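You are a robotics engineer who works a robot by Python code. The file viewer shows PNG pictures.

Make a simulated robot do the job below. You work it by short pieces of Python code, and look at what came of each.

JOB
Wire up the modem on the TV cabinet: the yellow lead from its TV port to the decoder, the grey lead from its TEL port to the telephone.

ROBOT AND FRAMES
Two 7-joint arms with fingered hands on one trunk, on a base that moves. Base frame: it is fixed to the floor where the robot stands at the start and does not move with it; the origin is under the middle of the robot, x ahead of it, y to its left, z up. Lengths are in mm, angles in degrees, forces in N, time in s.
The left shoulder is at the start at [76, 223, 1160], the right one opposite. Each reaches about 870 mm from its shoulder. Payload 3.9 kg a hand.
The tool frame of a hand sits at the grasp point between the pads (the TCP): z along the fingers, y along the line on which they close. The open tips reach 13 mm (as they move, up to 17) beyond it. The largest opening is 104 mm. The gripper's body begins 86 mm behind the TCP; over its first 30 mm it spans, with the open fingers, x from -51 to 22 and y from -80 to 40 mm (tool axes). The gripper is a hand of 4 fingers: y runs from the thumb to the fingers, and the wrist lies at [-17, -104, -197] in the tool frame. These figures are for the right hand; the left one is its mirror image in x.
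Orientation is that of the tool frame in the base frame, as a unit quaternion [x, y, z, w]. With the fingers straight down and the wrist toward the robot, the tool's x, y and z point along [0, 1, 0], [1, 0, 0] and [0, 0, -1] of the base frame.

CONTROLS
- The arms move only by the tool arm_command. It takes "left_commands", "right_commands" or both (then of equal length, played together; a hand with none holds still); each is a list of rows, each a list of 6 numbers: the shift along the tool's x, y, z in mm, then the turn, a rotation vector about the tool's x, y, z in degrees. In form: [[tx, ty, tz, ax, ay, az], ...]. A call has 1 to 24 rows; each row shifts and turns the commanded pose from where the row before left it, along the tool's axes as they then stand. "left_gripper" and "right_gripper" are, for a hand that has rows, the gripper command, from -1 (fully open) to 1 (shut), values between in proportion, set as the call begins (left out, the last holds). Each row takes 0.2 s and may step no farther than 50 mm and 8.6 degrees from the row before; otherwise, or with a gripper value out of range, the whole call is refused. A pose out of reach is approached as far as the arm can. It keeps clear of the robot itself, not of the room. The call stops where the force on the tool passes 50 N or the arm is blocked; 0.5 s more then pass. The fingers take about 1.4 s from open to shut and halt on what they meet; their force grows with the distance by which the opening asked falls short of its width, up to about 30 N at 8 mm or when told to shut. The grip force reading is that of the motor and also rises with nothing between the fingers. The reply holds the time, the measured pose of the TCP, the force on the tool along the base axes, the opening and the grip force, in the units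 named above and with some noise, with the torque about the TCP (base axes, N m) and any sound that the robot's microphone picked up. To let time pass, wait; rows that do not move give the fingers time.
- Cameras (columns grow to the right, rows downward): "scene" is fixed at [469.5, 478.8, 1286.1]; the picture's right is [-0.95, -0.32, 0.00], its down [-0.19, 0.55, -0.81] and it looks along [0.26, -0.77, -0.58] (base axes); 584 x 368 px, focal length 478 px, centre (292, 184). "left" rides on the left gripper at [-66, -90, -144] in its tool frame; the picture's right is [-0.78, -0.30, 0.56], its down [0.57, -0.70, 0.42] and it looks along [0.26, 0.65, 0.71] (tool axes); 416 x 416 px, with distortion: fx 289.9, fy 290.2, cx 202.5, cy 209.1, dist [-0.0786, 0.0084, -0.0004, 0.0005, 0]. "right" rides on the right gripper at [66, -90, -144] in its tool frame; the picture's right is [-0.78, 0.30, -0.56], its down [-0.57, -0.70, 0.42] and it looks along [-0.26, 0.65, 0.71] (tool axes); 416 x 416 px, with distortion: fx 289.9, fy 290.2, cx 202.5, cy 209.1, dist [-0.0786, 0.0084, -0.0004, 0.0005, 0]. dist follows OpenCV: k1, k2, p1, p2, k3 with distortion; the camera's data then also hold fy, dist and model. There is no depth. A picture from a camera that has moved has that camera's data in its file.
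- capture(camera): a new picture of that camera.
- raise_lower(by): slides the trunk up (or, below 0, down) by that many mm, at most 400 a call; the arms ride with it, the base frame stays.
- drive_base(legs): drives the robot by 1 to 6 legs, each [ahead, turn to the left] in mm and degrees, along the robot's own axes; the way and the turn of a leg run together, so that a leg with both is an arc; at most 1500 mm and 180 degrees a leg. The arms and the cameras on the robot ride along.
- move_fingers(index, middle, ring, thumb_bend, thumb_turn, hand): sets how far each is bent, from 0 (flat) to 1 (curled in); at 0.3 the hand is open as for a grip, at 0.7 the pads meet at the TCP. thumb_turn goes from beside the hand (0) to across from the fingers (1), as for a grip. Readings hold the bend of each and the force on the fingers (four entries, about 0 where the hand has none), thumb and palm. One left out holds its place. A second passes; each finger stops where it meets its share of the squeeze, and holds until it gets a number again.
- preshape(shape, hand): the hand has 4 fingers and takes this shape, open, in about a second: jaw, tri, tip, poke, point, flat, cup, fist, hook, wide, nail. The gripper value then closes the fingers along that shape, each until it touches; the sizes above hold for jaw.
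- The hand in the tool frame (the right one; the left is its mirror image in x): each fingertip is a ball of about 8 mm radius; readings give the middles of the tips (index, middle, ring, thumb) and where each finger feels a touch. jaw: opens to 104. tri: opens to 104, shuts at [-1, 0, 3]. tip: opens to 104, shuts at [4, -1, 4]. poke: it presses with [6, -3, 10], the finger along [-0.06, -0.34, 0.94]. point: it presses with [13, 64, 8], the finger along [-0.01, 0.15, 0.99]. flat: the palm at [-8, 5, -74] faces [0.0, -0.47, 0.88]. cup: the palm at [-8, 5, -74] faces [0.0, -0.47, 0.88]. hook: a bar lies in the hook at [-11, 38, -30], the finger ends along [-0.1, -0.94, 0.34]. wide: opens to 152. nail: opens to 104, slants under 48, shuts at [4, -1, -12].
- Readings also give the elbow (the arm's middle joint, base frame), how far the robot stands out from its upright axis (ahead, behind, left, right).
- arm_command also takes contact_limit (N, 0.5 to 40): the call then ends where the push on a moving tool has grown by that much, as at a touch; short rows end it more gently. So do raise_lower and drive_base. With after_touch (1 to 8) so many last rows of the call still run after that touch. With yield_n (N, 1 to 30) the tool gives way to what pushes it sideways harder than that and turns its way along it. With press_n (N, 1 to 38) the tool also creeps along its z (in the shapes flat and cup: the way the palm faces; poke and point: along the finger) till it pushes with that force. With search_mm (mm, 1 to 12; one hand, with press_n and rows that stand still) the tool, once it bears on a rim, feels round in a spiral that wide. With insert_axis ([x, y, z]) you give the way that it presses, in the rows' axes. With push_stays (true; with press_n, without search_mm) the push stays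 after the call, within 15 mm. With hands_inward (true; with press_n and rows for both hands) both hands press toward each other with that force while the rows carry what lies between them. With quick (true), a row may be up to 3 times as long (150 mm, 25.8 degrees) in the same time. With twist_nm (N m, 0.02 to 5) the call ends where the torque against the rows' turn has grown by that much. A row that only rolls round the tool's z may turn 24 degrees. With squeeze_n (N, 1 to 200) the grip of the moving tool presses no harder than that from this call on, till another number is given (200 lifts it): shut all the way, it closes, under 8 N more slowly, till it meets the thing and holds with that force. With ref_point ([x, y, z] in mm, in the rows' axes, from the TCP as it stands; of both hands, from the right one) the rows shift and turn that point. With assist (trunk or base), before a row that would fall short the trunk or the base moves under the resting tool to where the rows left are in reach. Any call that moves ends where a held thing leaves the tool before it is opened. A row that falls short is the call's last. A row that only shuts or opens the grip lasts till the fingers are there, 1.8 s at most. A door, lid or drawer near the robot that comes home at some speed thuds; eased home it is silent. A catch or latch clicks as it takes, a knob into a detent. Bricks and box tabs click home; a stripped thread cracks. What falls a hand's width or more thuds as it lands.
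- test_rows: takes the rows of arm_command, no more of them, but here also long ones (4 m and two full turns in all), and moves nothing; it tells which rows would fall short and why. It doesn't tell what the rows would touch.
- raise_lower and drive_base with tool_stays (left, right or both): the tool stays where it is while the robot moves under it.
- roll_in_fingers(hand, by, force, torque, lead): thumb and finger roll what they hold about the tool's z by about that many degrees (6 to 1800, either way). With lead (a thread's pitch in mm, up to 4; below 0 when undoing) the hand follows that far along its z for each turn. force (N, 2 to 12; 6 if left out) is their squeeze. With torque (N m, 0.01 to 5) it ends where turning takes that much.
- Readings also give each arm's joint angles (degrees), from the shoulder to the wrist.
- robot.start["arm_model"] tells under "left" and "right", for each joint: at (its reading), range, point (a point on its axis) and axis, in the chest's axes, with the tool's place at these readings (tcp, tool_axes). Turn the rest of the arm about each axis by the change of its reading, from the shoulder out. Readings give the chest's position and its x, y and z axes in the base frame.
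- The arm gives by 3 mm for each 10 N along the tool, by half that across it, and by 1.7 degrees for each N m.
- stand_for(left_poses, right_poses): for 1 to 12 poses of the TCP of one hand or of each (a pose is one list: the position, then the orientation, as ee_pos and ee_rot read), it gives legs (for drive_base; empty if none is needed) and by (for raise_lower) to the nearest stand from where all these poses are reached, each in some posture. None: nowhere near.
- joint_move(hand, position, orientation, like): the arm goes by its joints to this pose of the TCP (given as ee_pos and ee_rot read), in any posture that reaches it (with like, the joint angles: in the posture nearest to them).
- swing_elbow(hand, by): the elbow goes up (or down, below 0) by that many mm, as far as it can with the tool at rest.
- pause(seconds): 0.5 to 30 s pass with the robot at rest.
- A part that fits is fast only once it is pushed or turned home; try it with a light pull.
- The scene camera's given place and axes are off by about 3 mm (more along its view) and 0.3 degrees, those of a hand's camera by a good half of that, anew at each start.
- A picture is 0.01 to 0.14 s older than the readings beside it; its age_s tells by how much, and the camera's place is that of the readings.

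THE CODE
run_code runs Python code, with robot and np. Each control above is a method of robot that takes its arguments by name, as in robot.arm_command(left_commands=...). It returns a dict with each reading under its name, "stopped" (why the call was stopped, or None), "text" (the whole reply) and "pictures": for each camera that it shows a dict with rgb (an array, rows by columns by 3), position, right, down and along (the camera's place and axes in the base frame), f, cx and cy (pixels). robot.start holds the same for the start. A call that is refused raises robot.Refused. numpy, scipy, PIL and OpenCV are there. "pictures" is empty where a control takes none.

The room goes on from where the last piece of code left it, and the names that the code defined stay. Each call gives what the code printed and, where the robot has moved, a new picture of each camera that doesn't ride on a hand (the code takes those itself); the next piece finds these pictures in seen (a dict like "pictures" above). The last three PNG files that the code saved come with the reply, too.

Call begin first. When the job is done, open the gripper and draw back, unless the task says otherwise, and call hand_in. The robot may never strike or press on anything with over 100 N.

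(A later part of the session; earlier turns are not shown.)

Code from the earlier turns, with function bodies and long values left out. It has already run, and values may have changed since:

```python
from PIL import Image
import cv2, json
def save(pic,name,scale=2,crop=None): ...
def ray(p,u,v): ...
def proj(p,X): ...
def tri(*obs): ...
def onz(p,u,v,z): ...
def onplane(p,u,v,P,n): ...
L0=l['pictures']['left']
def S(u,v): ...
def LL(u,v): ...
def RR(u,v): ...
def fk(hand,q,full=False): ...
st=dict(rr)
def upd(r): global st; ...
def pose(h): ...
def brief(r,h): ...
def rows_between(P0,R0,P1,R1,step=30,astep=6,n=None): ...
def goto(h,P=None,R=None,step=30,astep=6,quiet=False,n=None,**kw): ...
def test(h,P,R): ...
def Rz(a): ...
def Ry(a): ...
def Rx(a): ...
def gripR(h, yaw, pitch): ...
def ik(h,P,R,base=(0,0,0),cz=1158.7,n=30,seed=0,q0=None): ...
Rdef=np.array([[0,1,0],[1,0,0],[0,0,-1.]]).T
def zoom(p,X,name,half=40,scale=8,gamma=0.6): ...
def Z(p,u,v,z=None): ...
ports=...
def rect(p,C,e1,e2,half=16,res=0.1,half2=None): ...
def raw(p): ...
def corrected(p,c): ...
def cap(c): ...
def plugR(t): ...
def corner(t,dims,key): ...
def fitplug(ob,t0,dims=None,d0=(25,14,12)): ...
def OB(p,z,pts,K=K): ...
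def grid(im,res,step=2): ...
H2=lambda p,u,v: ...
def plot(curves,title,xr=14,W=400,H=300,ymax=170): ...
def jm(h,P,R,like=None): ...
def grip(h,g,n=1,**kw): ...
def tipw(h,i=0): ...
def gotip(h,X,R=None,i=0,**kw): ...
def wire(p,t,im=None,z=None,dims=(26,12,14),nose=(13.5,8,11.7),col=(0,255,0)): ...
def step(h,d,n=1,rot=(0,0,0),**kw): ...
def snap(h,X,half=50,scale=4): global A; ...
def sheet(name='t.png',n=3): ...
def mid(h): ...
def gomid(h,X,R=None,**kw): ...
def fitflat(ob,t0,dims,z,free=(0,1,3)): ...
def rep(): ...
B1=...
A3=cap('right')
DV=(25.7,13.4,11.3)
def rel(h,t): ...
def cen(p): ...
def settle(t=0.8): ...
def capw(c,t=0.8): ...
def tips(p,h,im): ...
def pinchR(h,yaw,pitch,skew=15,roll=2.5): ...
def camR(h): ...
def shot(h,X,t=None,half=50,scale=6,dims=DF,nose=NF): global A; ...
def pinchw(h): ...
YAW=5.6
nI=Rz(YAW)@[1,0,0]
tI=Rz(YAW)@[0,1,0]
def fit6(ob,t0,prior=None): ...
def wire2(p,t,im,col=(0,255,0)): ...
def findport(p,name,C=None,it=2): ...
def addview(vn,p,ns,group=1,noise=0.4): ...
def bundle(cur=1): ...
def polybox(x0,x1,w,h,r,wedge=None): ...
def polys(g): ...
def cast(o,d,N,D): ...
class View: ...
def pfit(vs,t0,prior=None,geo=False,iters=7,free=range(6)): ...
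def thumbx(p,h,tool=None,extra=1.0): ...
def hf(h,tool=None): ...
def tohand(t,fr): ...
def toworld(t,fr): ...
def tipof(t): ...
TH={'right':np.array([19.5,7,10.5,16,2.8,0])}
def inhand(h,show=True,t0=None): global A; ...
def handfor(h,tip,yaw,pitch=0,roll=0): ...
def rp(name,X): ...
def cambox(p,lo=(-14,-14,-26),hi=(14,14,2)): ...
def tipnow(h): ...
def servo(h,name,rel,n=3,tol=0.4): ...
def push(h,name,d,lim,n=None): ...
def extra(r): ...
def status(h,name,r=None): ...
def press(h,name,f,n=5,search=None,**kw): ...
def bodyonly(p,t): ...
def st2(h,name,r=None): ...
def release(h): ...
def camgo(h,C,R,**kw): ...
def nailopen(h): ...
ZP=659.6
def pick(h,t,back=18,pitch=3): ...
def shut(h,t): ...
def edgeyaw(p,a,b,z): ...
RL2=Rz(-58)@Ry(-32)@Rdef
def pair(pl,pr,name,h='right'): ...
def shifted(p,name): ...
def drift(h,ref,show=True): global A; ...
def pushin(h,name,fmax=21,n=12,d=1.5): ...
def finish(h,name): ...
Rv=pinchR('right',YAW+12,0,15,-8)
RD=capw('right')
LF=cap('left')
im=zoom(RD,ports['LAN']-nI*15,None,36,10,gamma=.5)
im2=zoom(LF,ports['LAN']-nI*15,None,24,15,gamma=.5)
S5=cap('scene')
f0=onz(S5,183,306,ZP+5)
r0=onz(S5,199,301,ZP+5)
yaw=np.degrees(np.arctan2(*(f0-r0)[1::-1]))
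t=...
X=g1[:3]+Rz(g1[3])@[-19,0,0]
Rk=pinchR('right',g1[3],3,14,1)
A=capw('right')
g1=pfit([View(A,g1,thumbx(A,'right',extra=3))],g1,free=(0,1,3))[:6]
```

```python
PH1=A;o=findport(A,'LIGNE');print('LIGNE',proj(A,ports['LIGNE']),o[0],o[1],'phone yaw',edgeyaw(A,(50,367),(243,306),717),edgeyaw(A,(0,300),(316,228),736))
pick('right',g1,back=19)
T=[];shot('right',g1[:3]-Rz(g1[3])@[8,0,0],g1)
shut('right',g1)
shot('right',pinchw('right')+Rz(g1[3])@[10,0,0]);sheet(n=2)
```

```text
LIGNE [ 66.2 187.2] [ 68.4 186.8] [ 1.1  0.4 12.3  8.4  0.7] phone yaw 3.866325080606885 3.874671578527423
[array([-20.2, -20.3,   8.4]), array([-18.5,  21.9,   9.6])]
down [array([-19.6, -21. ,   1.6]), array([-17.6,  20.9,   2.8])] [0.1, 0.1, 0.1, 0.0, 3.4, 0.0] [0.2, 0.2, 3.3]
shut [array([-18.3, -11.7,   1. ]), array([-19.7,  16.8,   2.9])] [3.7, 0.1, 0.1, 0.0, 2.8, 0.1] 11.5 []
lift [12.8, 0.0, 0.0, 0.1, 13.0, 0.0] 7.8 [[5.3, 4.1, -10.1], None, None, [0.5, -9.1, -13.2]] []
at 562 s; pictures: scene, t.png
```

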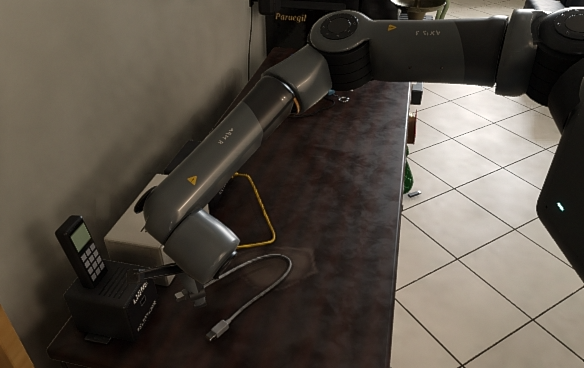

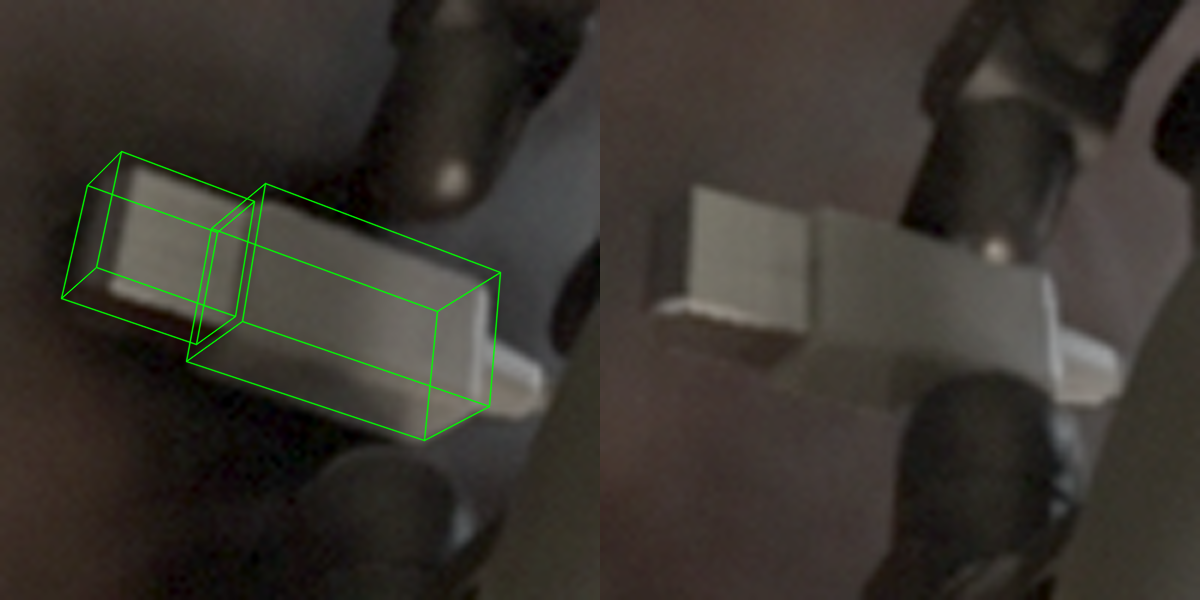

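```python
grip('right',1,4,squeeze_n=22)
TH['right']=np.array([22,7,8.5,19,4,1.]);w=inhand('right')
gomid('right',(770,5,765),step=10,quiet=True)
gomid('right',(790,-170,760),step=10,quiet=True)
P,R=handfor('right',ports['TEL']-nI*45+[0,0,3],YAW+45);goto('right',P,R,step=8,astep=3,quiet=True)
print(test('left',(750,15,755),RL2))
goto('left',(700,100,790),RL2,quiet=True);goto('left',(750,15,755),RL2,step=15)
settle(1.2);LD=cap('left');RE=cap('right');save(LD,'l.png')
_=zoom(LD,ports['TEL']-nI*35,'z1.png',40,11)
```

```text
fit [22.4  7.9  7.4 19.2  2.8  4.7] sd [0.1 0.2 0.2 0.3 0.4 0.6] it 6 rms 3.7
hand tip [34.9 12.2  6.8] world [804.9  41.  691.3  50.    0.1   3.6] tip [813.5  51.1 691.3]
every row is in reach
left fingertips at the last pose, as now bent (base frame): [[764.0, -27.0, 776.0], [745.0, 43.0, 792.0], [758.0, 60.0, 796.0], [728.0, 50.0, 725.0]]
t=575.7 stop=None pos=[753.3  17.4 756. ] F=[ 0.8 -0.1 -0.2] T=[0.02, 0.01, 0.04] open=83.2 gf=0.1 ff=[0.0, 0.1, 0.0, 0.0, 0.0, 0.0] q=[44.3, 20.0, -51.7, 88.6, 78.1, -33.7, -33.1]
   >> left joints allow a turn about the tool's z of: [150.0, -50.0]
   err [3.3 2.4 1. ] 0.3
z1.png origin 207 160 scale 11
at 577 s; pictures: scene, fit.png, l.png, z1.png
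```

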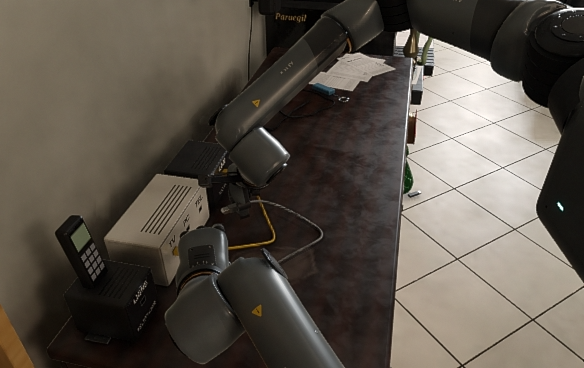

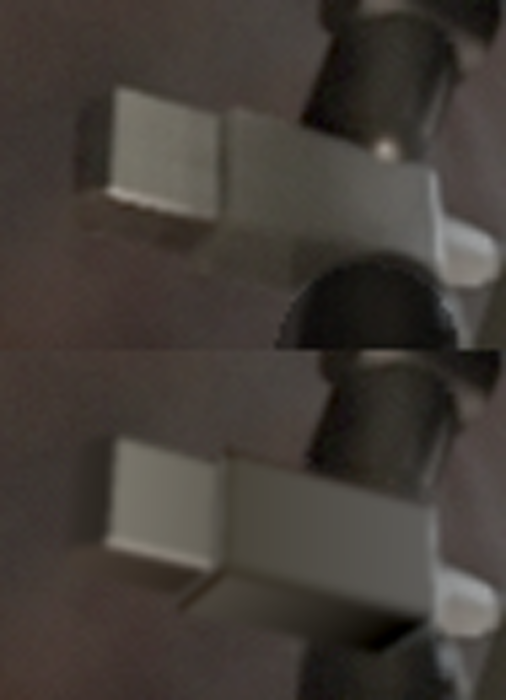

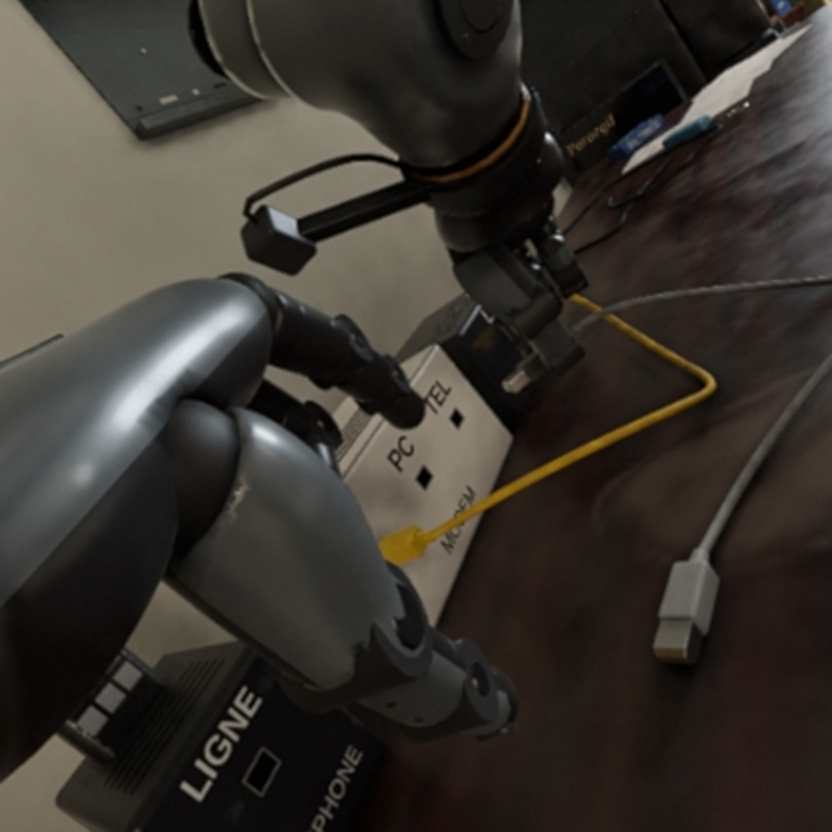

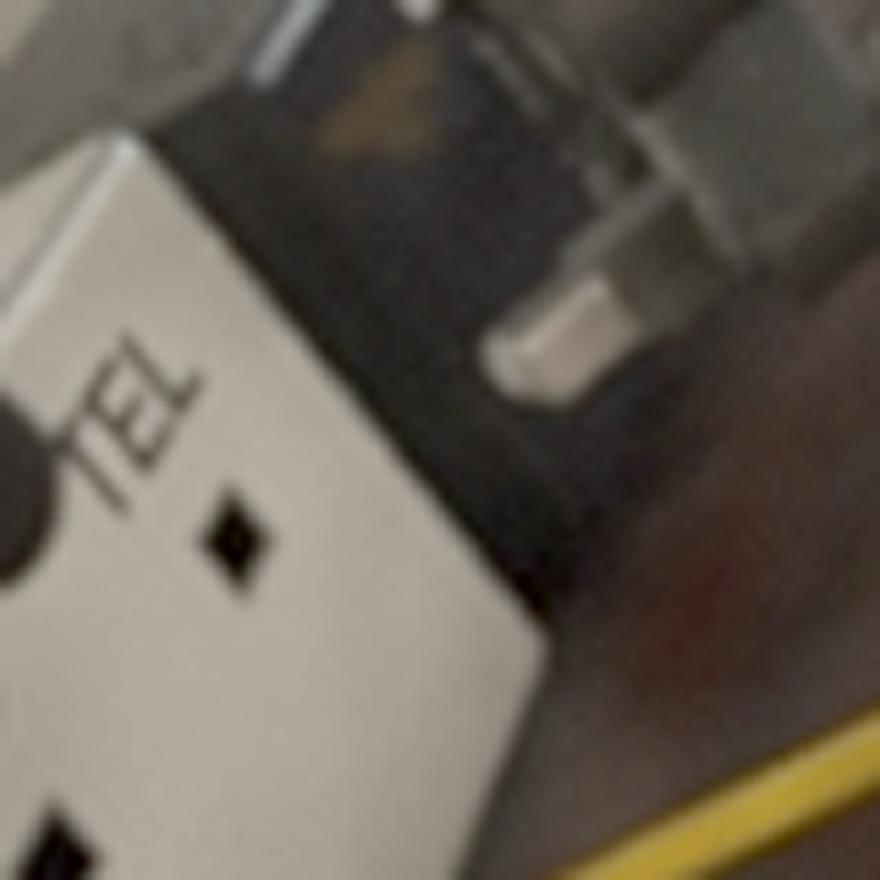

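```python
def showpair(pl,pr,name,t):
    a_,b_=shifted(pl,name),shifted(pr,name)
    a=zoom(a_,t[:3],None,24,16,gamma=.5);wire2(a_,t,a);c=zoom(b_,t[:3]-plugR(t)@[6,0,0],None,48,8,gamma=.5);wire2(b_,t,c)
    Image.fromarray(np.hstack([a,c])).save('t.png')
th,t=pair(LD,RE,'TEL');showpair(LD,RE,'TEL',t)
```

```text
port px [227.  209.5] [227.9 208.7] [ 2.6  0.7 10.7  7.3  1.6] 2.7 | [ 98.9 184.8] [100.3 183.9] [ 0.8 -0.5 13.   8.8  1.2] 3.0
port by pair [ 0.1 -1.8 -0.6] [0.4, 1.0]
fit [ 816.2 -166.8  706.9   48.2    0.5    3. ] sd [0.1 0.2 0.2 0.3 0.4 0.5] it 6 rms 4.0
one view [-45.6   0.2   0.4]
fit [ 815.8 -164.7  709.9   49.7   -2.     3.1] sd [0.  0.1 0.1 0.2 0.3 0.4] it 9 rms 3.9
two views [-46.    2.6   3.9] hand shift [ 0.   0.7 -0.5] in hand [23.1  9.7  9.6 18.4  1.   7.9] [35.7 13.9  9.4]
at 577 s; pictures: fit.png, t.png
```

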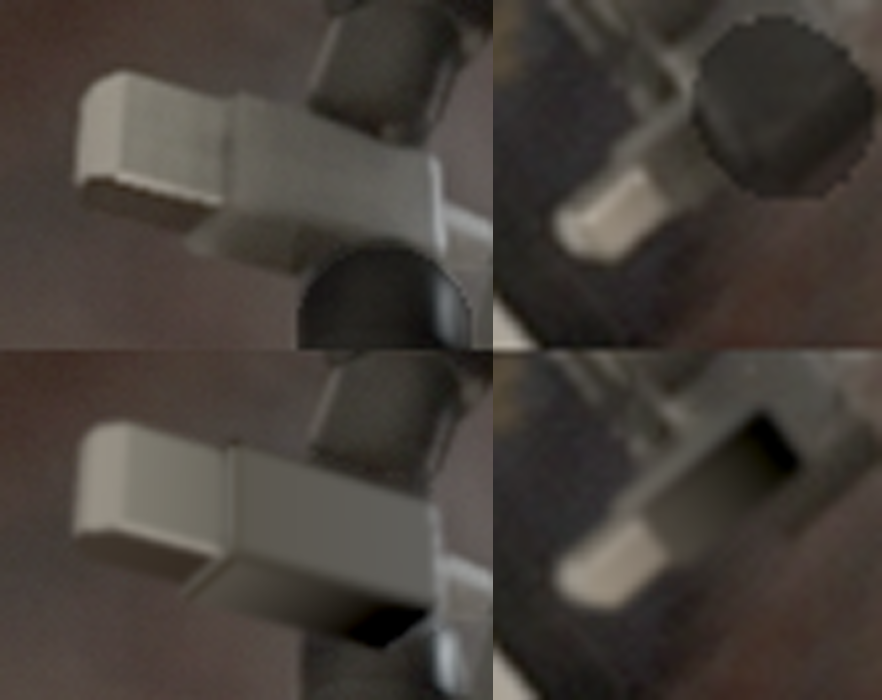

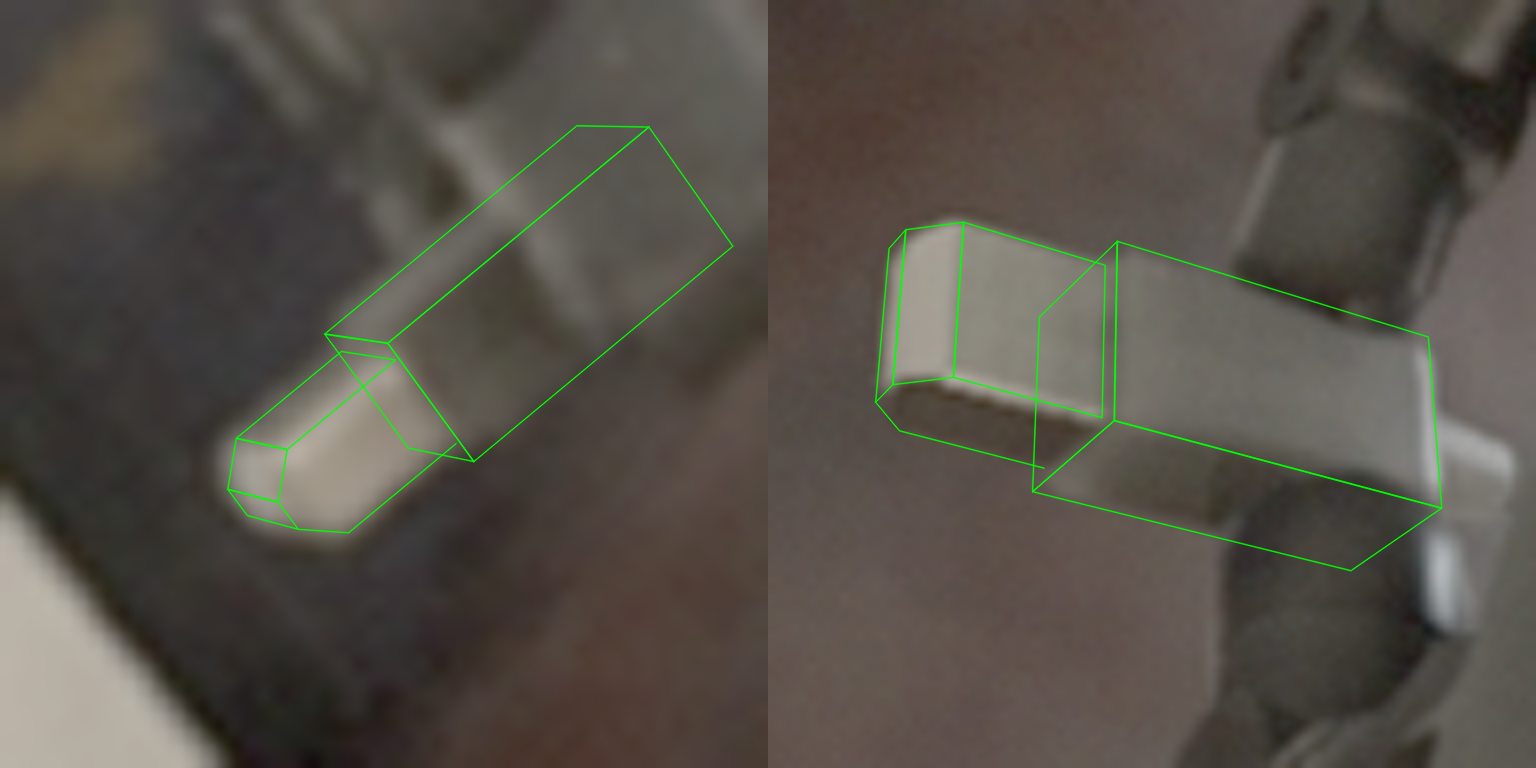

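```python
TH['right']=th.copy();TH['right'][5]=6;ports['TEL']=ports['TEL']+Rz(YAW)@[-0.3,-1.0,0.6];REF=RE
goto('left',(720,90,770),RL2,quiet=True)
P,R=handfor('right',ports['TEL']-nI*28,YAW);goto('right',P,R,step=5,astep=3,quiet=True)
drift('right',REF);print(rp('TEL',tipnow('right')))
e=np.array([-12,0,0])-rp('TEL',tipnow('right'));r=step('right',Rz(YAW)@e,4,contact_limit=3);settle()
servo('right','TEL',(-5,0,0))
r=step('right',nI*12,12,contact_limit=3.5);settle(.6);status('right','TEL',r)
```

```text
drift px -0.4 -2.6 0.86
[-26.2   1.7   1.5]
at [-5.5  0.1 -0.4]
tip [6.  0.7 1.1] F [-3.2 -0.6 -0.5] T [0.0, -0.06, -0.04] [21.0, 0.0, 0.1, 0.0, 20.4, 0.1] 6.6 [[4.4, 3.7, -7.9], None, None, [2.7, -9.6, -12.2]] []
at 589 s; pictures: scene, z1.png
```

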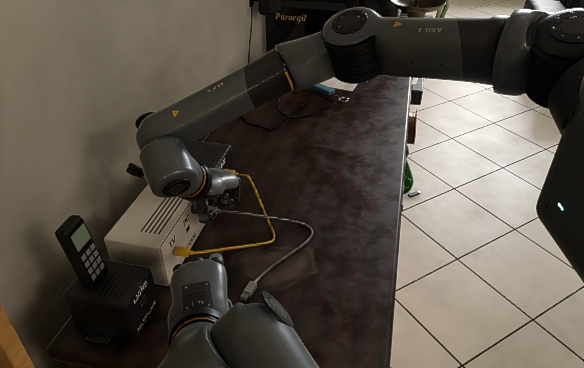

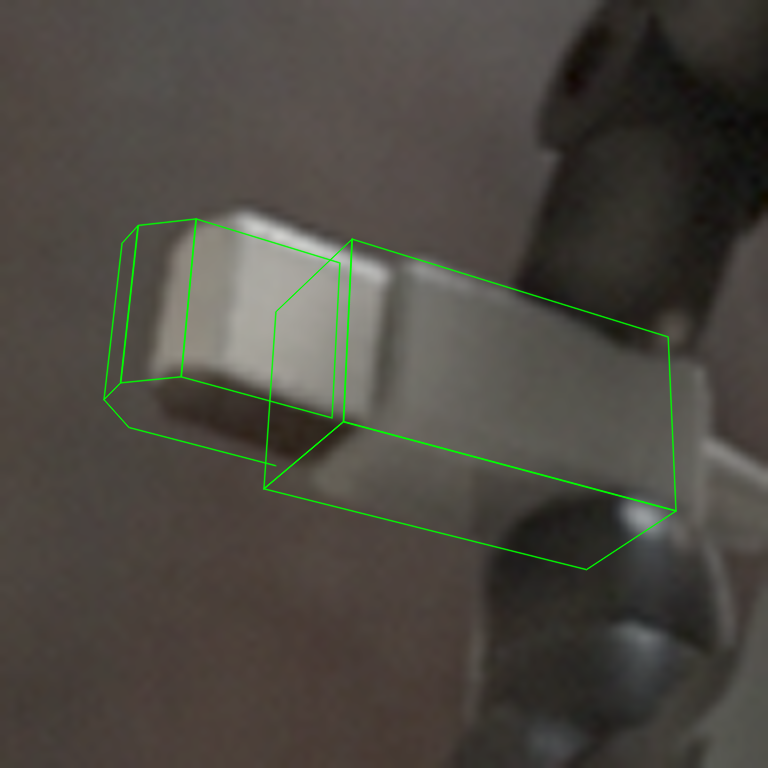

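```python
TH['right']=TH['right']+[-2.5,-0.6,0,0,0,0]
r=pushin('right','TEL',fmax=11,n=10)
A=cap('right');_=zoom(A,tipnow('right')-nI*25,'z1.png',60,7)
```

```text
tip [4.7 1.3 0.9] F [-3.4 -0.5 -0.9] T [0.01, -0.02, 0.01] [20.9, 0.0, 0.1, 0.0, 20.3, 0.0] 6.5 [[4.2, 3.5, -8.2], None, None, [1.5, -10.2, -12.3]] []
tip [5.7 0.4 1.3] F [-3.7 -0.2 -0.6] T [-0.01, -0.02, 0.0] [20.7, 0.0, 0.0, 0.0, 20.2, 0.0] 6.2 [[2.7, 3.8, -7.5], None, None, [0.9, -10.0, -11.3]] []
tip [6.7 0.6 1. ] F [-6.   0.1 -0.4] T [-0.01, -0.07, 0.01] [20.9, 0.0, 0.0, 0.1, 20.2, 0.0] 6.2 [[4.1, 3.9, -8.1], None, None, [0.7, -10.1, -12.5]] []
tip [ 7.9 -0.2 -0.4] F [-4.9 -1.2 -0.2] T [0.02, -0.06, 0.0] [20.9, 0.0, 0.1, 0.0, 19.9, 0.1] 6.1 [[4.1, 4.2, -8.4], None, None, [1.6, -10.4, -11.5]] []
tip [9.5 1.3 0. ] F [-8.8 -0.2  0.1] T [0.04, -0.11, 0.06] [21.1, 0.0, 0.1, 0.1, 20.2, 0.0] 6.1 [[5.2, 3.4, -9.0], None, None, [1.1, -9.3, -12.2]] []
tip [10.1  0.2  1. ] F [-9.8 -0.9 -0.9] T [-0.01, -0.1, 0.05] [20.8, 0.1, 0.0, 0.0, 20.4, 0.0] 6.1 [[4.1, 3.5, -8.6], None, None, [1.2, -10.2, -12.4]] []
tip [10.7  0.7  0.9] F [-12.5  -0.6  -1. ] T [0.04, -0.12, 0.0] [21.1, 0.0, 0.0, 0.0, 19.7, 0.0] 6.1 [[5.4, 3.5, -9.1], None, None, [-0.1, -9.4, -11.9]] []
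z1.png origin 132 201 scale 7
at 592 s; pictures: scene, z1.png
```

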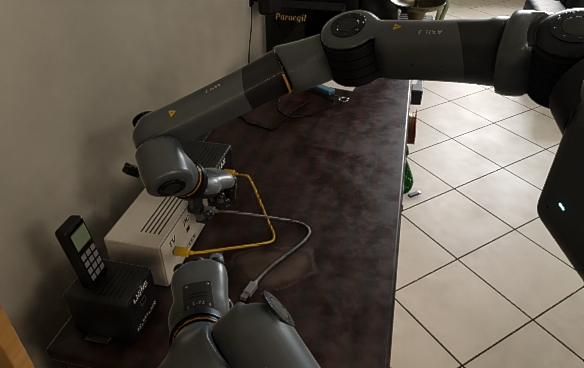

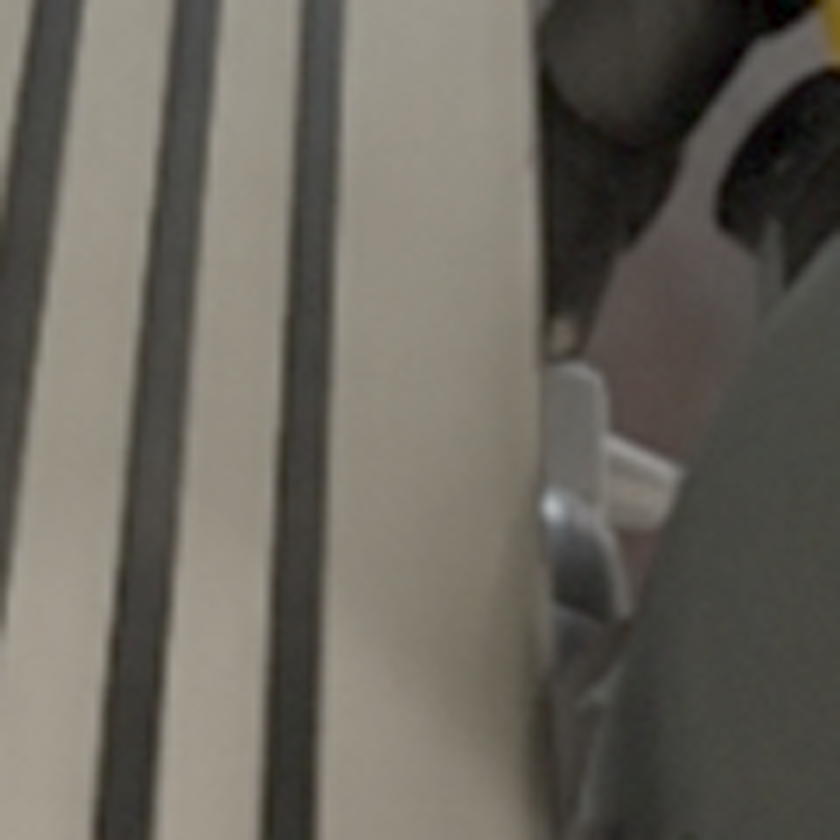

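```python
def pushin2(h,name,fmax=21,n=8,d=1.5):
    for i in range(n):
        r=step(h,nI*d,1);status(h,name,r);f=np.array(st[h+'_force'])@nI
        if r['stopped'] or extra(r) or f<-fmax or (f<-5 and abs(np.array(st[h+'_torque'])@tI)/-f>0.02): break
    return r
r=pushin2('right','TEL')
```

```text
tip [12.   1.4  1.2] F [-9.9 -0.8 -0.9] T [-0.02, -0.12, 0.06] [21.1, 0.0, 0.0, 0.0, 20.4, 0.1] 6.1 [[4.5, 4.2, -8.6], None, None, [0.9, -9.8, -12.0]] []
tip [14.7  0.6  1. ] F [-11.8  -0.6  -1.4] T [0.05, -0.21, 0.11] [21.2, 0.1, 0.1, 0.0, 22.0, 0.1] 6.1 [[4.3, 4.5, -9.2], None, None, [0.5, -9.9, -12.0]] ['heard: snap']
at 593 s; pictures: scene
```

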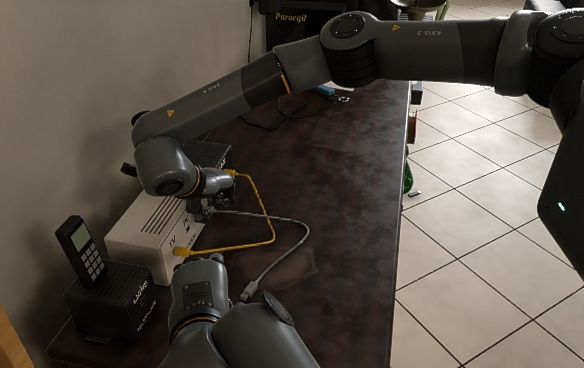

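```python
def finish(h,name,more=True):
    for i in range(3 if more else 0):
        if np.array(st[h+'_force'])@nI<-13: break
        r=step(h,nI*1.2,1);status(h,name,r)
    for i in range(14):
        f=np.array(st[h+'_force'])@nI
        if f>3: break
        r=step(h,-nI*(3 if f<-7 else 1.5),1);status(h,name,r)
        if extra(r): break
    r=grip(h,0.55,4);status(h,name,r)
    gomid(h,pinchw(h)-nI*10+[0,0,3],quiet=True,step=4);grip(h,0.45,2)
    gomid(h,pinchw(h)-nI*12+[0,0,40],quiet=True,step=10)
finish('right','TEL',False)
camgo('right',ports['TEL']-nI*8+tI*55+[0,0,205],Rv,quiet=True);RD=capw('right');LF=cap('left')
im=zoom(RD,ports['TEL']-nI*15,None,36,10,gamma=.6);im2=zoom(LF,ports['TEL']-nI*15,None,24,15,gamma=.6);Image.fromarray(np.hstack([im,im2])).save('z1.png');save(LF,'l.png')
```

```text
tip [14.5  0.6  1.1] F [-3.8 -0.5 -1.5] T [-0.03, -0.08, 0.07] [21.4, 0.1, 0.0, 0.0, 23.1, 0.0] 6.4 [[5.0, 3.7, -9.4], None, None, [0.8, -9.5, -12.3]] []
tip [14.3  0.6  1.1] F [-2.7  0.5 -0.3] T [-0.01, -0.05, 0.11] [21.5, 0.0, 0.0, 0.0, 23.3, 0.0] 6.5 [[4.8, 4.4, -9.2], None, None, [1.4, -10.4, -12.4]] []
tip [13.7  1.1  0.4] F [ 2.5 -1.  -0.1] T [0.04, 0.0, 0.06] [22.1, 0.0, 0.1, 0.0, 23.2, 0.0] 6.5 [[4.3, 3.6, -8.9], None, None, [1.4, -10.7, -11.5]] []
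tip [13.3  1.5  0.6] F [ 5.6  0.3 -1.8] T [0.06, 0.03, 0.01] [22.2, 0.0, 0.0, 0.0, 23.1, 0.0] 6.5 [[4.5, 3.6, -9.0], None, None, [1.6, -10.0, -12.1]] []
tip [12.1  0.6  0.3] F [-0.8 -0.7 -0.8] T [0.02, -0.01, 0.06] [0.1, 0.1, 0.0, 0.0, 1.2, 0.0] 27.7 [None, None, None, [11.7, -48.3, -54.8]] []
at 603 s; pictures: scene, z1.png, l.png
```

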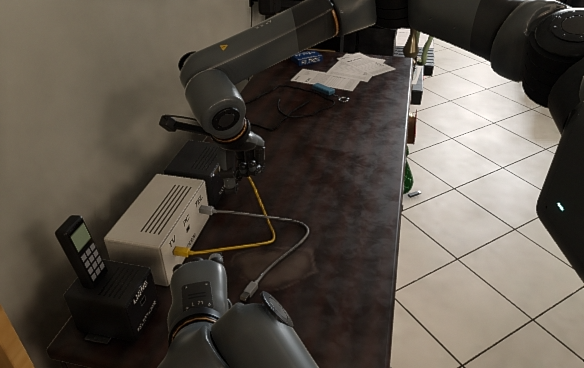

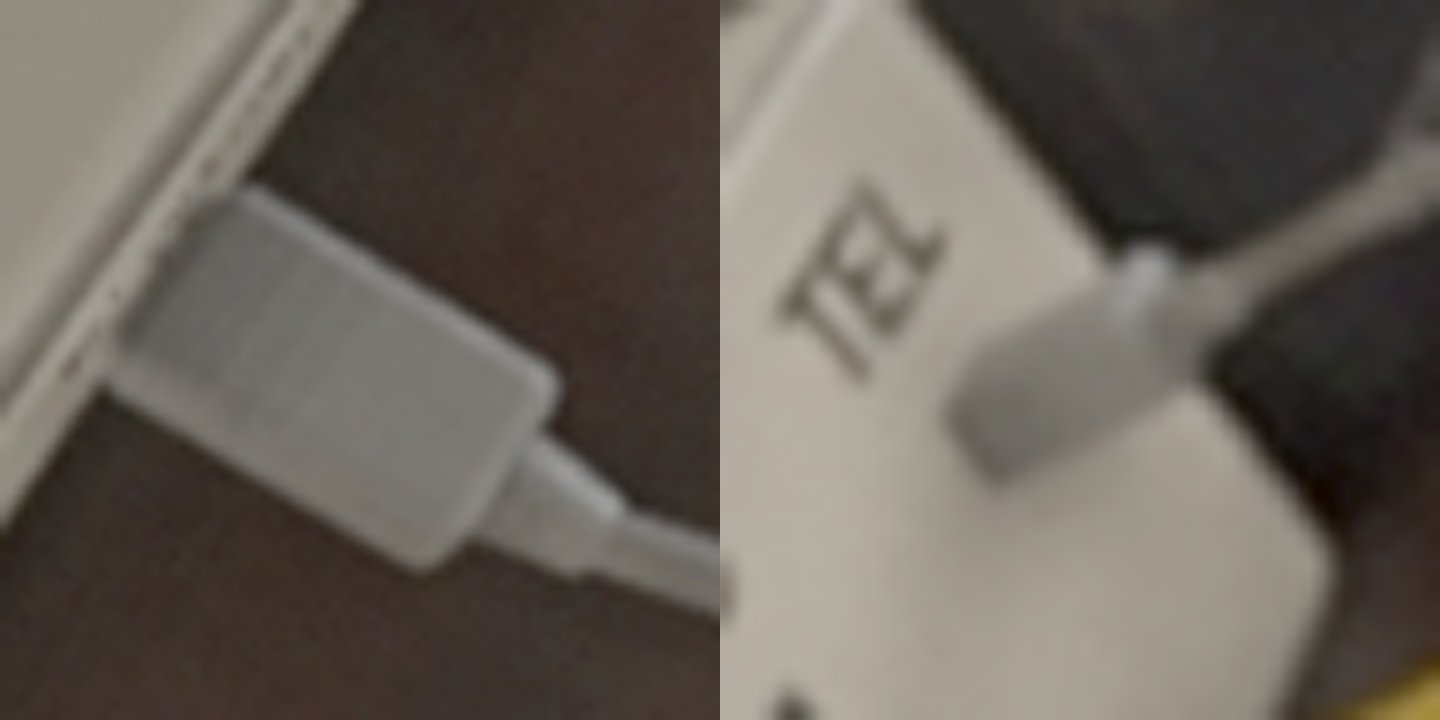

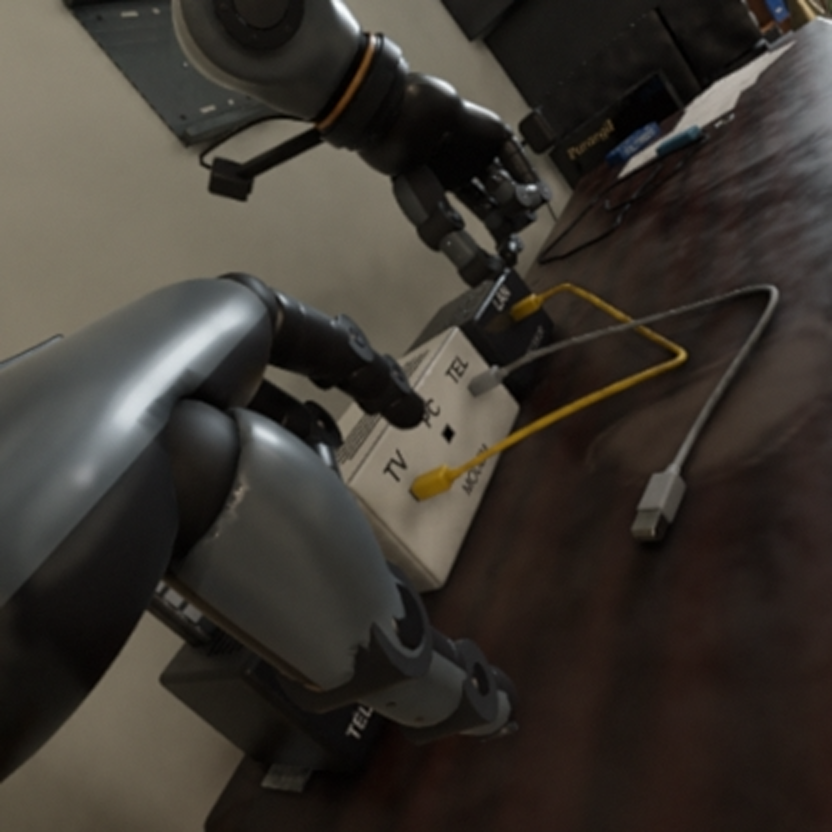

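```python
Y=onz(*H2(LF,660,505),662);print(Y)
LG=LF;_=zoom(LG,Y,'z1.png',32,14)
goto('left',(600,280,800),Rz(-45)@Ry(-20)@Rdef,quiet=True)
gomid('right',(740,-80,800),pinchR('right',45,5,14,1),quiet=True)
gomid('right',Y+[-10,-20,75],pinchR('right',72,5,14,1),step=15)
A1=capw('right');save(A1,'r.png');_=zoom(A1,Y,'z2.png',45,10)
```

```text
[714.7 -26.6 662. ]
z1.png origin 298 220 scale 14
t=608.2 stop=None pos=[704.3 -50.8 723. ] F=[-0.6  0.2  0. ] T=[0.0, 0.03, 0.03] open=28.2 gf=0.0 ff=[0.0, 0.0, 0.0, 0.0, 0.0, 0.0] q=[75.5, 72.9, -91.3, 118.0, -130.8, 80.8, -55.0]
   >> right joints allow a turn about the tool's z of: [260.0, -70.0]
   err [ 1.1 -1.  -1. ] 0.4
z2.png origin 84 234 scale 10
at 609 s; pictures: scene, z1.png, r.png, z2.png
```

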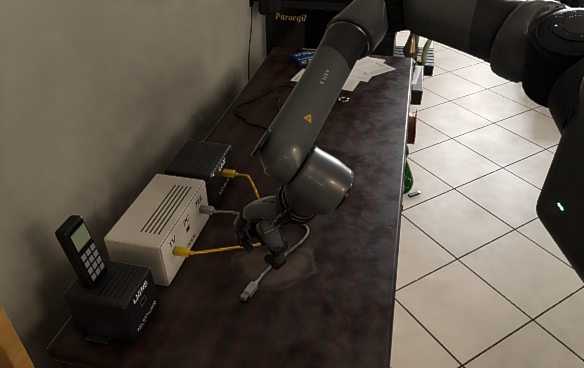

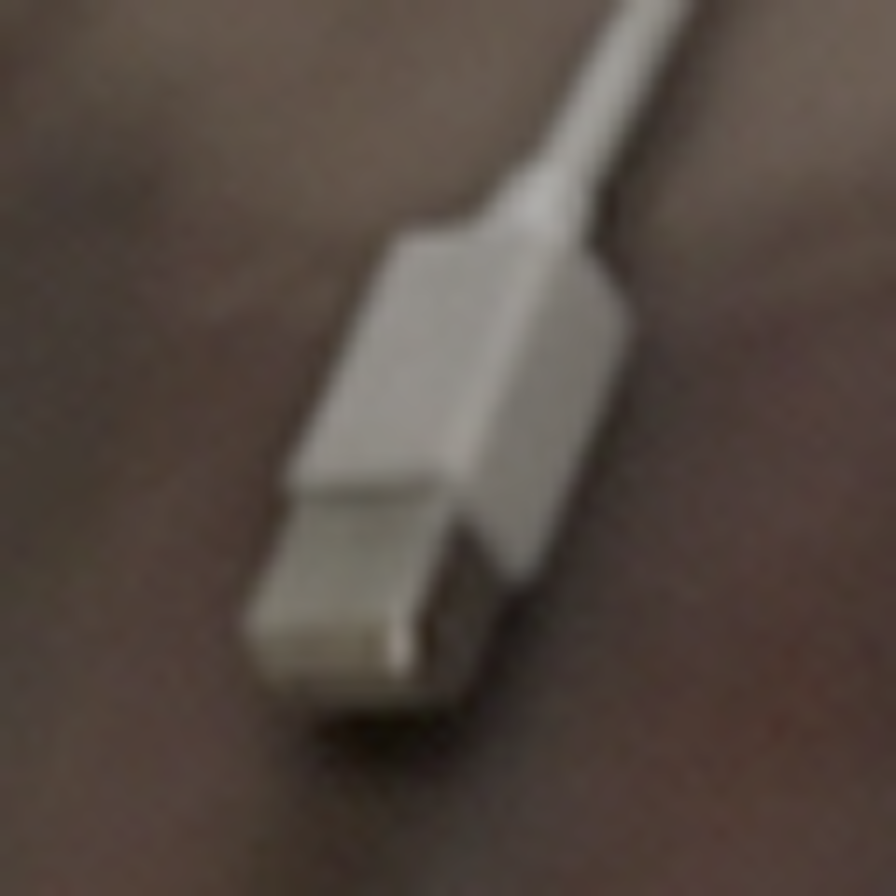

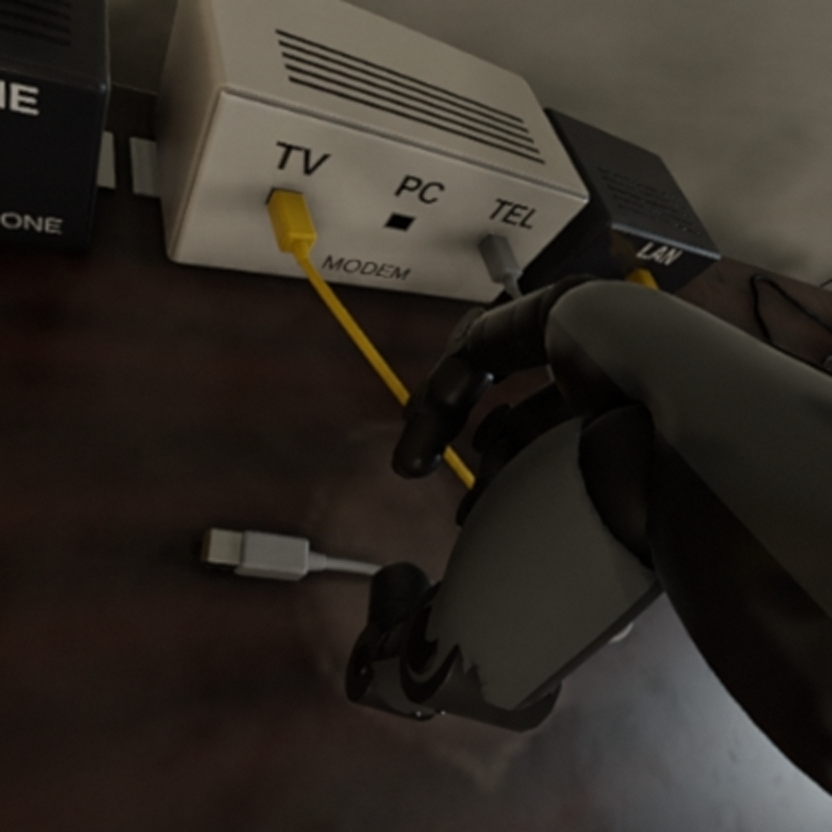

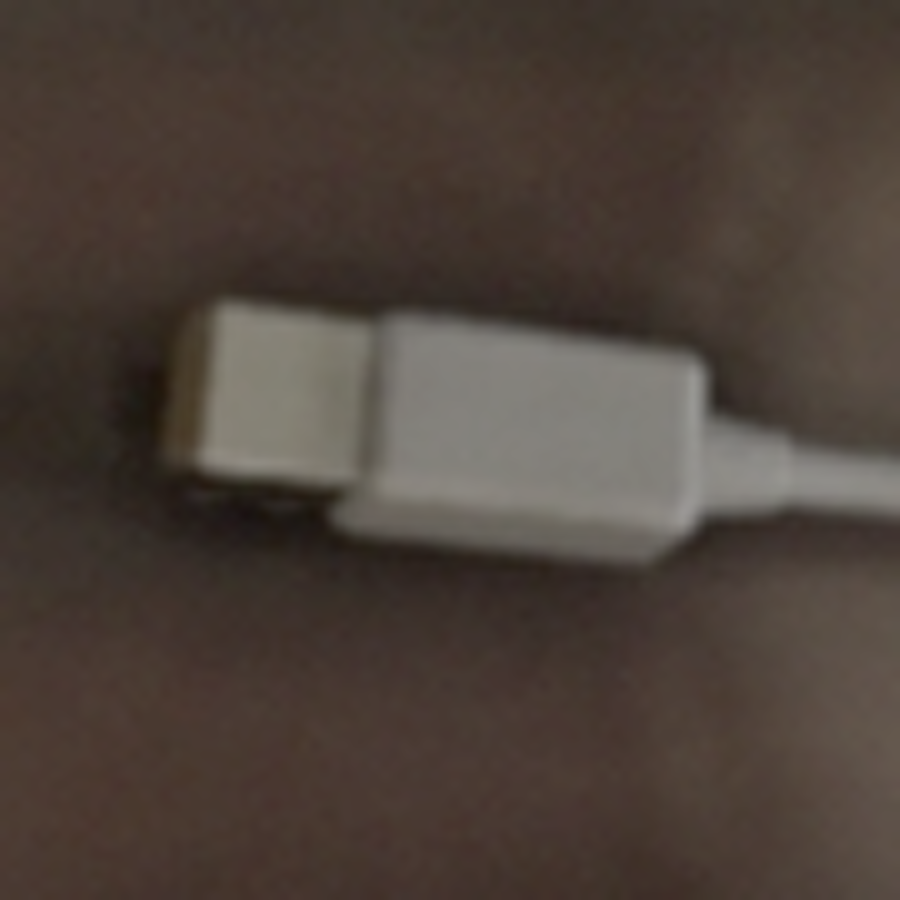

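```python
t=fitflat(OB(A1,A1['_z'],[(382,308),(712,352),(700,528),(365,492),(322,528),(652,570)],['frt','rrt','rlt','flt','flb','rlb']),[720,-15,ZP,70,0,0],DV,ZP)
g2=pfit([View(A1,t),View(LG,t)],t)[:6];g2=pfit([View(A1,t)],t,free=(0,1,3,5))[:6]
print('plinth',[onz(*H2(L0,u,v),z) for u,v,z in[(700,692,0),(700,692,60),(830,615,0),(830,615,60)]])
YP=4.0
for base,cz in[((164,0,20.4),960),((164,0,27),960),((164,0,27),1000)]:
    for nm,(P,R) in dict(LIGNE=handfor('right',ports['LIGNE']+nI*15,YP),look=handfor('right',ports['LIGNE']-nI*45,YP+45),pick=(g2[:3]+[0,0,-10],pinchR('right',g2[3],3,14,1))).items():
        print(base,cz,nm,[(round(o[0]),o[1],o[2]) for o in ik('right',P,R,base=base,cz=cz,n=1,q0=[80,40,-95,60,-100,95,-30])])
```

```text
[718.3 -19.9 659.6  80.7   0.    0. ] rms px 0.28
fit [717.9 -19.  661.3  80.7  -0.   -1.3] sd [0.1 0.1 0.1 0.2 0.3 0.4] it 6 rms 3.0
fit [718.4 -19.5 659.6  80.9   0.    0.7] sd [0.1 0.1 0.2 0.4] it 5 rms 2.7
plinth [array([477.9, 107. ,   0. ]), array([470.6, 100.2,  60. ]), array([ 487.2, -122.2,    0. ]), array([ 479.5, -116.2,   60. ])]
(164, 0, 20.4) 960 LIGNE []
(164, 0, 20.4) 960 look [(25, array([ 102. ,   40.1, -112. ,   77.5,  -97.5,   89.5,  -44.4]), array([ 604. , -140.7, 1054.2]))]
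(164, 0, 20.4) 960 pick [(29, array([  86.5,   69.2,  -99.5,  114.5, -126.7,   75.8,  -61.4]), array([ 584. , -294.9, 1024.3]))]
(164, 0, 27) 960 LIGNE [(6, array([  90.7,   26.8, -112.3,   30.2,  -78.8,  109. ,  -33.7]), array([611.5, -40.4, 979. ]))]
(164, 0, 27) 960 look [(24, array([ 100.5,   50.9, -112.3,   85. ,  -99.5,   90.7,  -41.2]), array([ 623.1, -144.1, 1058.1]))]
(164, 0, 27) 960 pick [(24, array([  79.6,   80.2,  -94.8,  120.2, -129. ,   77.6,  -61.1]), array([ 591.2, -299. , 1018.7]))]
(164, 0, 27) 1000 LIGNE [(8, array([  85.3,   23. , -107.9,   24.1,  -84.1,  107.4,  -34.7]), array([605.6, -31.3, 987.1]))]
(164, 0, 27) 1000 look [(26, array([  95.4,   48.3, -111.4,   82.4, -102.3,   88.8,  -39.4]), array([ 628.6, -136.2, 1072.2]))]
(164, 0, 27) 1000 pick [(27, array([  76. ,   75.9,  -96.8,  117. , -133.4,   75.4,  -57.6]), array([ 600.7, -286.3, 1039.8]))]
at 609 s; pictures: fit.png
```

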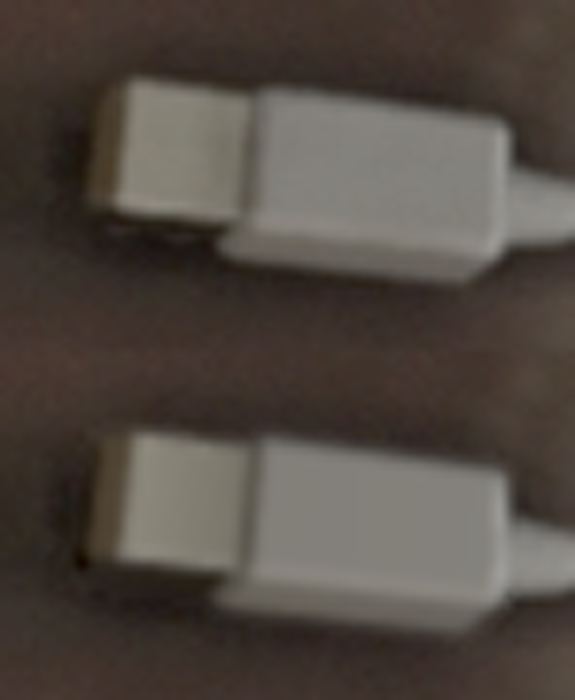

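```python
print('black leg',onz(*H2(B1,752,765),0),'dark furniture',onz(*H2(B1,255,682),400),onz(*H2(B1,255,682),0),onz(*H2(B1,240,830),0))
print('stool legs',onz(*H2(A3,356,82),0),onz(*H2(A3,480,120),0))
gomid('right',pinchw('right')+[-20,0,110],quiet=True)
goto('left',(560,290,860),quiet=True)
print(st['stands out'],pose('left')[0],pose('right')[0],st['left_elbow'],st['right_elbow'])
```

```text
black leg [-502.7  810.     0. ] dark furniture [548.8 696.7 400. ] [ 588.3 1102.5    0. ] [ 490.3 1600.9    0. ]
stool legs [-969.2 -646.6    0. ] [-1011.2  -253.3     0. ]
[522.0, 235.0, 576.0, 533.0] [559.2 291.5 858.1] [682.4 -50.4 834.7] [113.6, 516.8, 997.3] [543.7, -350.1, 1140.9]
at 611 s; pictures: scene
```

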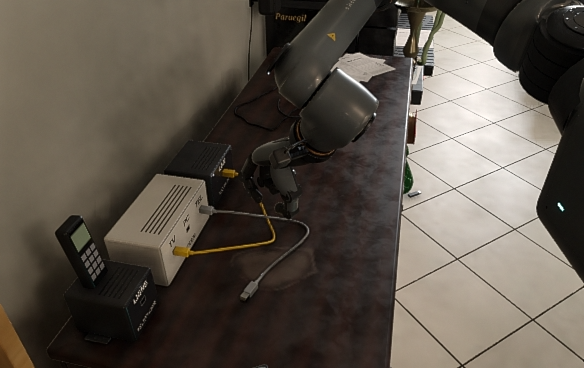

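```python
r=upd(robot.drive_base(legs=[[-160,0],[0,30]]));print(r['stopped'],r['robot x, y, heading'])
x,y,hd=r['robot x, y, heading'];d=np.array([150-x,114-y]);a=np.degrees(np.arctan2(d[1],d[0]))
print(a,np.linalg.norm(d))
r=upd(robot.drive_base(legs=[[0,float(a-hd)],[float(np.linalg.norm(d)),0],[0,float(21-a)]]));print(r['stopped'],r['robot x, y, heading'],extra(r))
r=upd(robot.raise_lower(by=-20));settle();print(st['chest position'],pose('left')[0],pose('right')[0])
BASE=(st['chest position'][0],st['chest position'][1],st['robot x, y, heading'][2]);CZ=st['chest position'][2]
for nm,(P,R) in dict(LIGNE=handfor('right',ports['LIGNE']+nI*15,YP),look=handfor('right',ports['LIGNE']-nI*45,YP+45),pick=(g2[:3]+[0,0,-10],pinchR('right',g2[3],3,14,1))).items():
    print(nm,[(round(o[0]),o[1],o[2]) for o in ik('right',P,R,base=BASE,cz=CZ,n=1,q0=[80,40,-95,60,-100,95,-30])])
```

```text
None [16.2, -54.9, 49.9]
51.61427253185639 215.47540462892744
stopped in leg 3: the robot was blocked (base on something outside, ahead, 0.25 m up); the commanded pose is now the measured one [140.9, 112.1, 37.7] ['stops so far: 1', 'stopped in leg 3: the robot was blocked (base on something outside, ahead, 0.25 m up); the commanded pose is now the measured one']
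[140.6, 114.8, 1032.3] [432.2 510.1 839.2] [650.2 218.1 815.7]
LIGNE [(18, array([  79.4,   61.8, -108.3,   58.3,  -87.5,   97. ,  -27.8]), array([ 635.5,  -17.9, 1053.9]))]
look [(28, array([  74.2,   84.2,  -98.3,  100.5, -119.4,   86.6,  -42.4]), array([ 607.4, -123.9, 1081.4]))]
pick [(23, array([  -1.4,  104.8,  -34.1,  121.2, -140.6,   58. ,  -63.1]), array([ 524.4, -229.2, 1089.7]))]
at 621 s; pictures: scene
```

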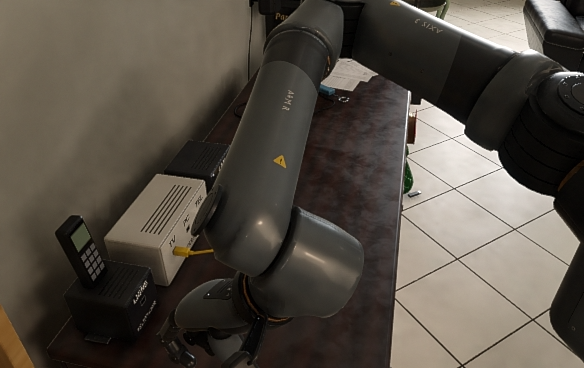

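```python
print(pose('left')[1])
R=Rz(-70)@Ry(22)@Rdef;P=(480,330,800)
t=test('left',P,R);print(t)
if t.startswith('every'):
    goto('left',P,R);B2=capw('left');save(B2,'l.png')
S6=cap('scene');S4_=np.asarray(S5['rgb']).astype(float);S6_=np.asarray(S6['rgb']).astype(float)
for nm,(x0,y0,x1,y1) in dict(papers=(225,40,265,130),phone=(50,205,130,330),edge=(385,190,410,360)).items():
    print(nm,cv2.phaseCorrelate(S4_[y0:y1,x0:x1].mean(2),S6_[y0:y1,x0:x1].mean(2)))
```

```text
[[ 0.5  0.8  0.3]
 [ 0.9 -0.4 -0.2]
 [-0.   0.3 -0.9]]
every row is in reach
left fingertips at the last pose, as now bent (base frame): [[484.0, 286.0, 777.0], [495.0, 320.0, 843.0], [512.0, 327.0, 852.0], [463.0, 376.0, 816.0]]
t=623.6 stop=None pos=[479.2 332.2 797.2] F=[-1.1  0.1  0.1] T=[-0.05, -0.03, 0.02] open=83.2 gf=0.1 ff=[0.1, 0.1, 0.0, 0.1, 0.0, 0.0] q=[65.0, 37.0, -61.3, 121.9, 81.3, -86.8, -14.5]
   >> left joints allow a turn about the tool's z of: [30.0, -160.0]
   >> stops so far: 1
   err [-0.8  2.2 -2.8] 0.3
papers ((-14.956528494388763, -33.72003563191856), 0.022933486770667647)
phone ((0.0006805349337000166, 0.5251187224541596), 0.9476006305159688)
edge ((0.5181437068065922, -0.027766236726648685), 0.997548725570994)
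at 624 s; pictures: scene, l.png
```

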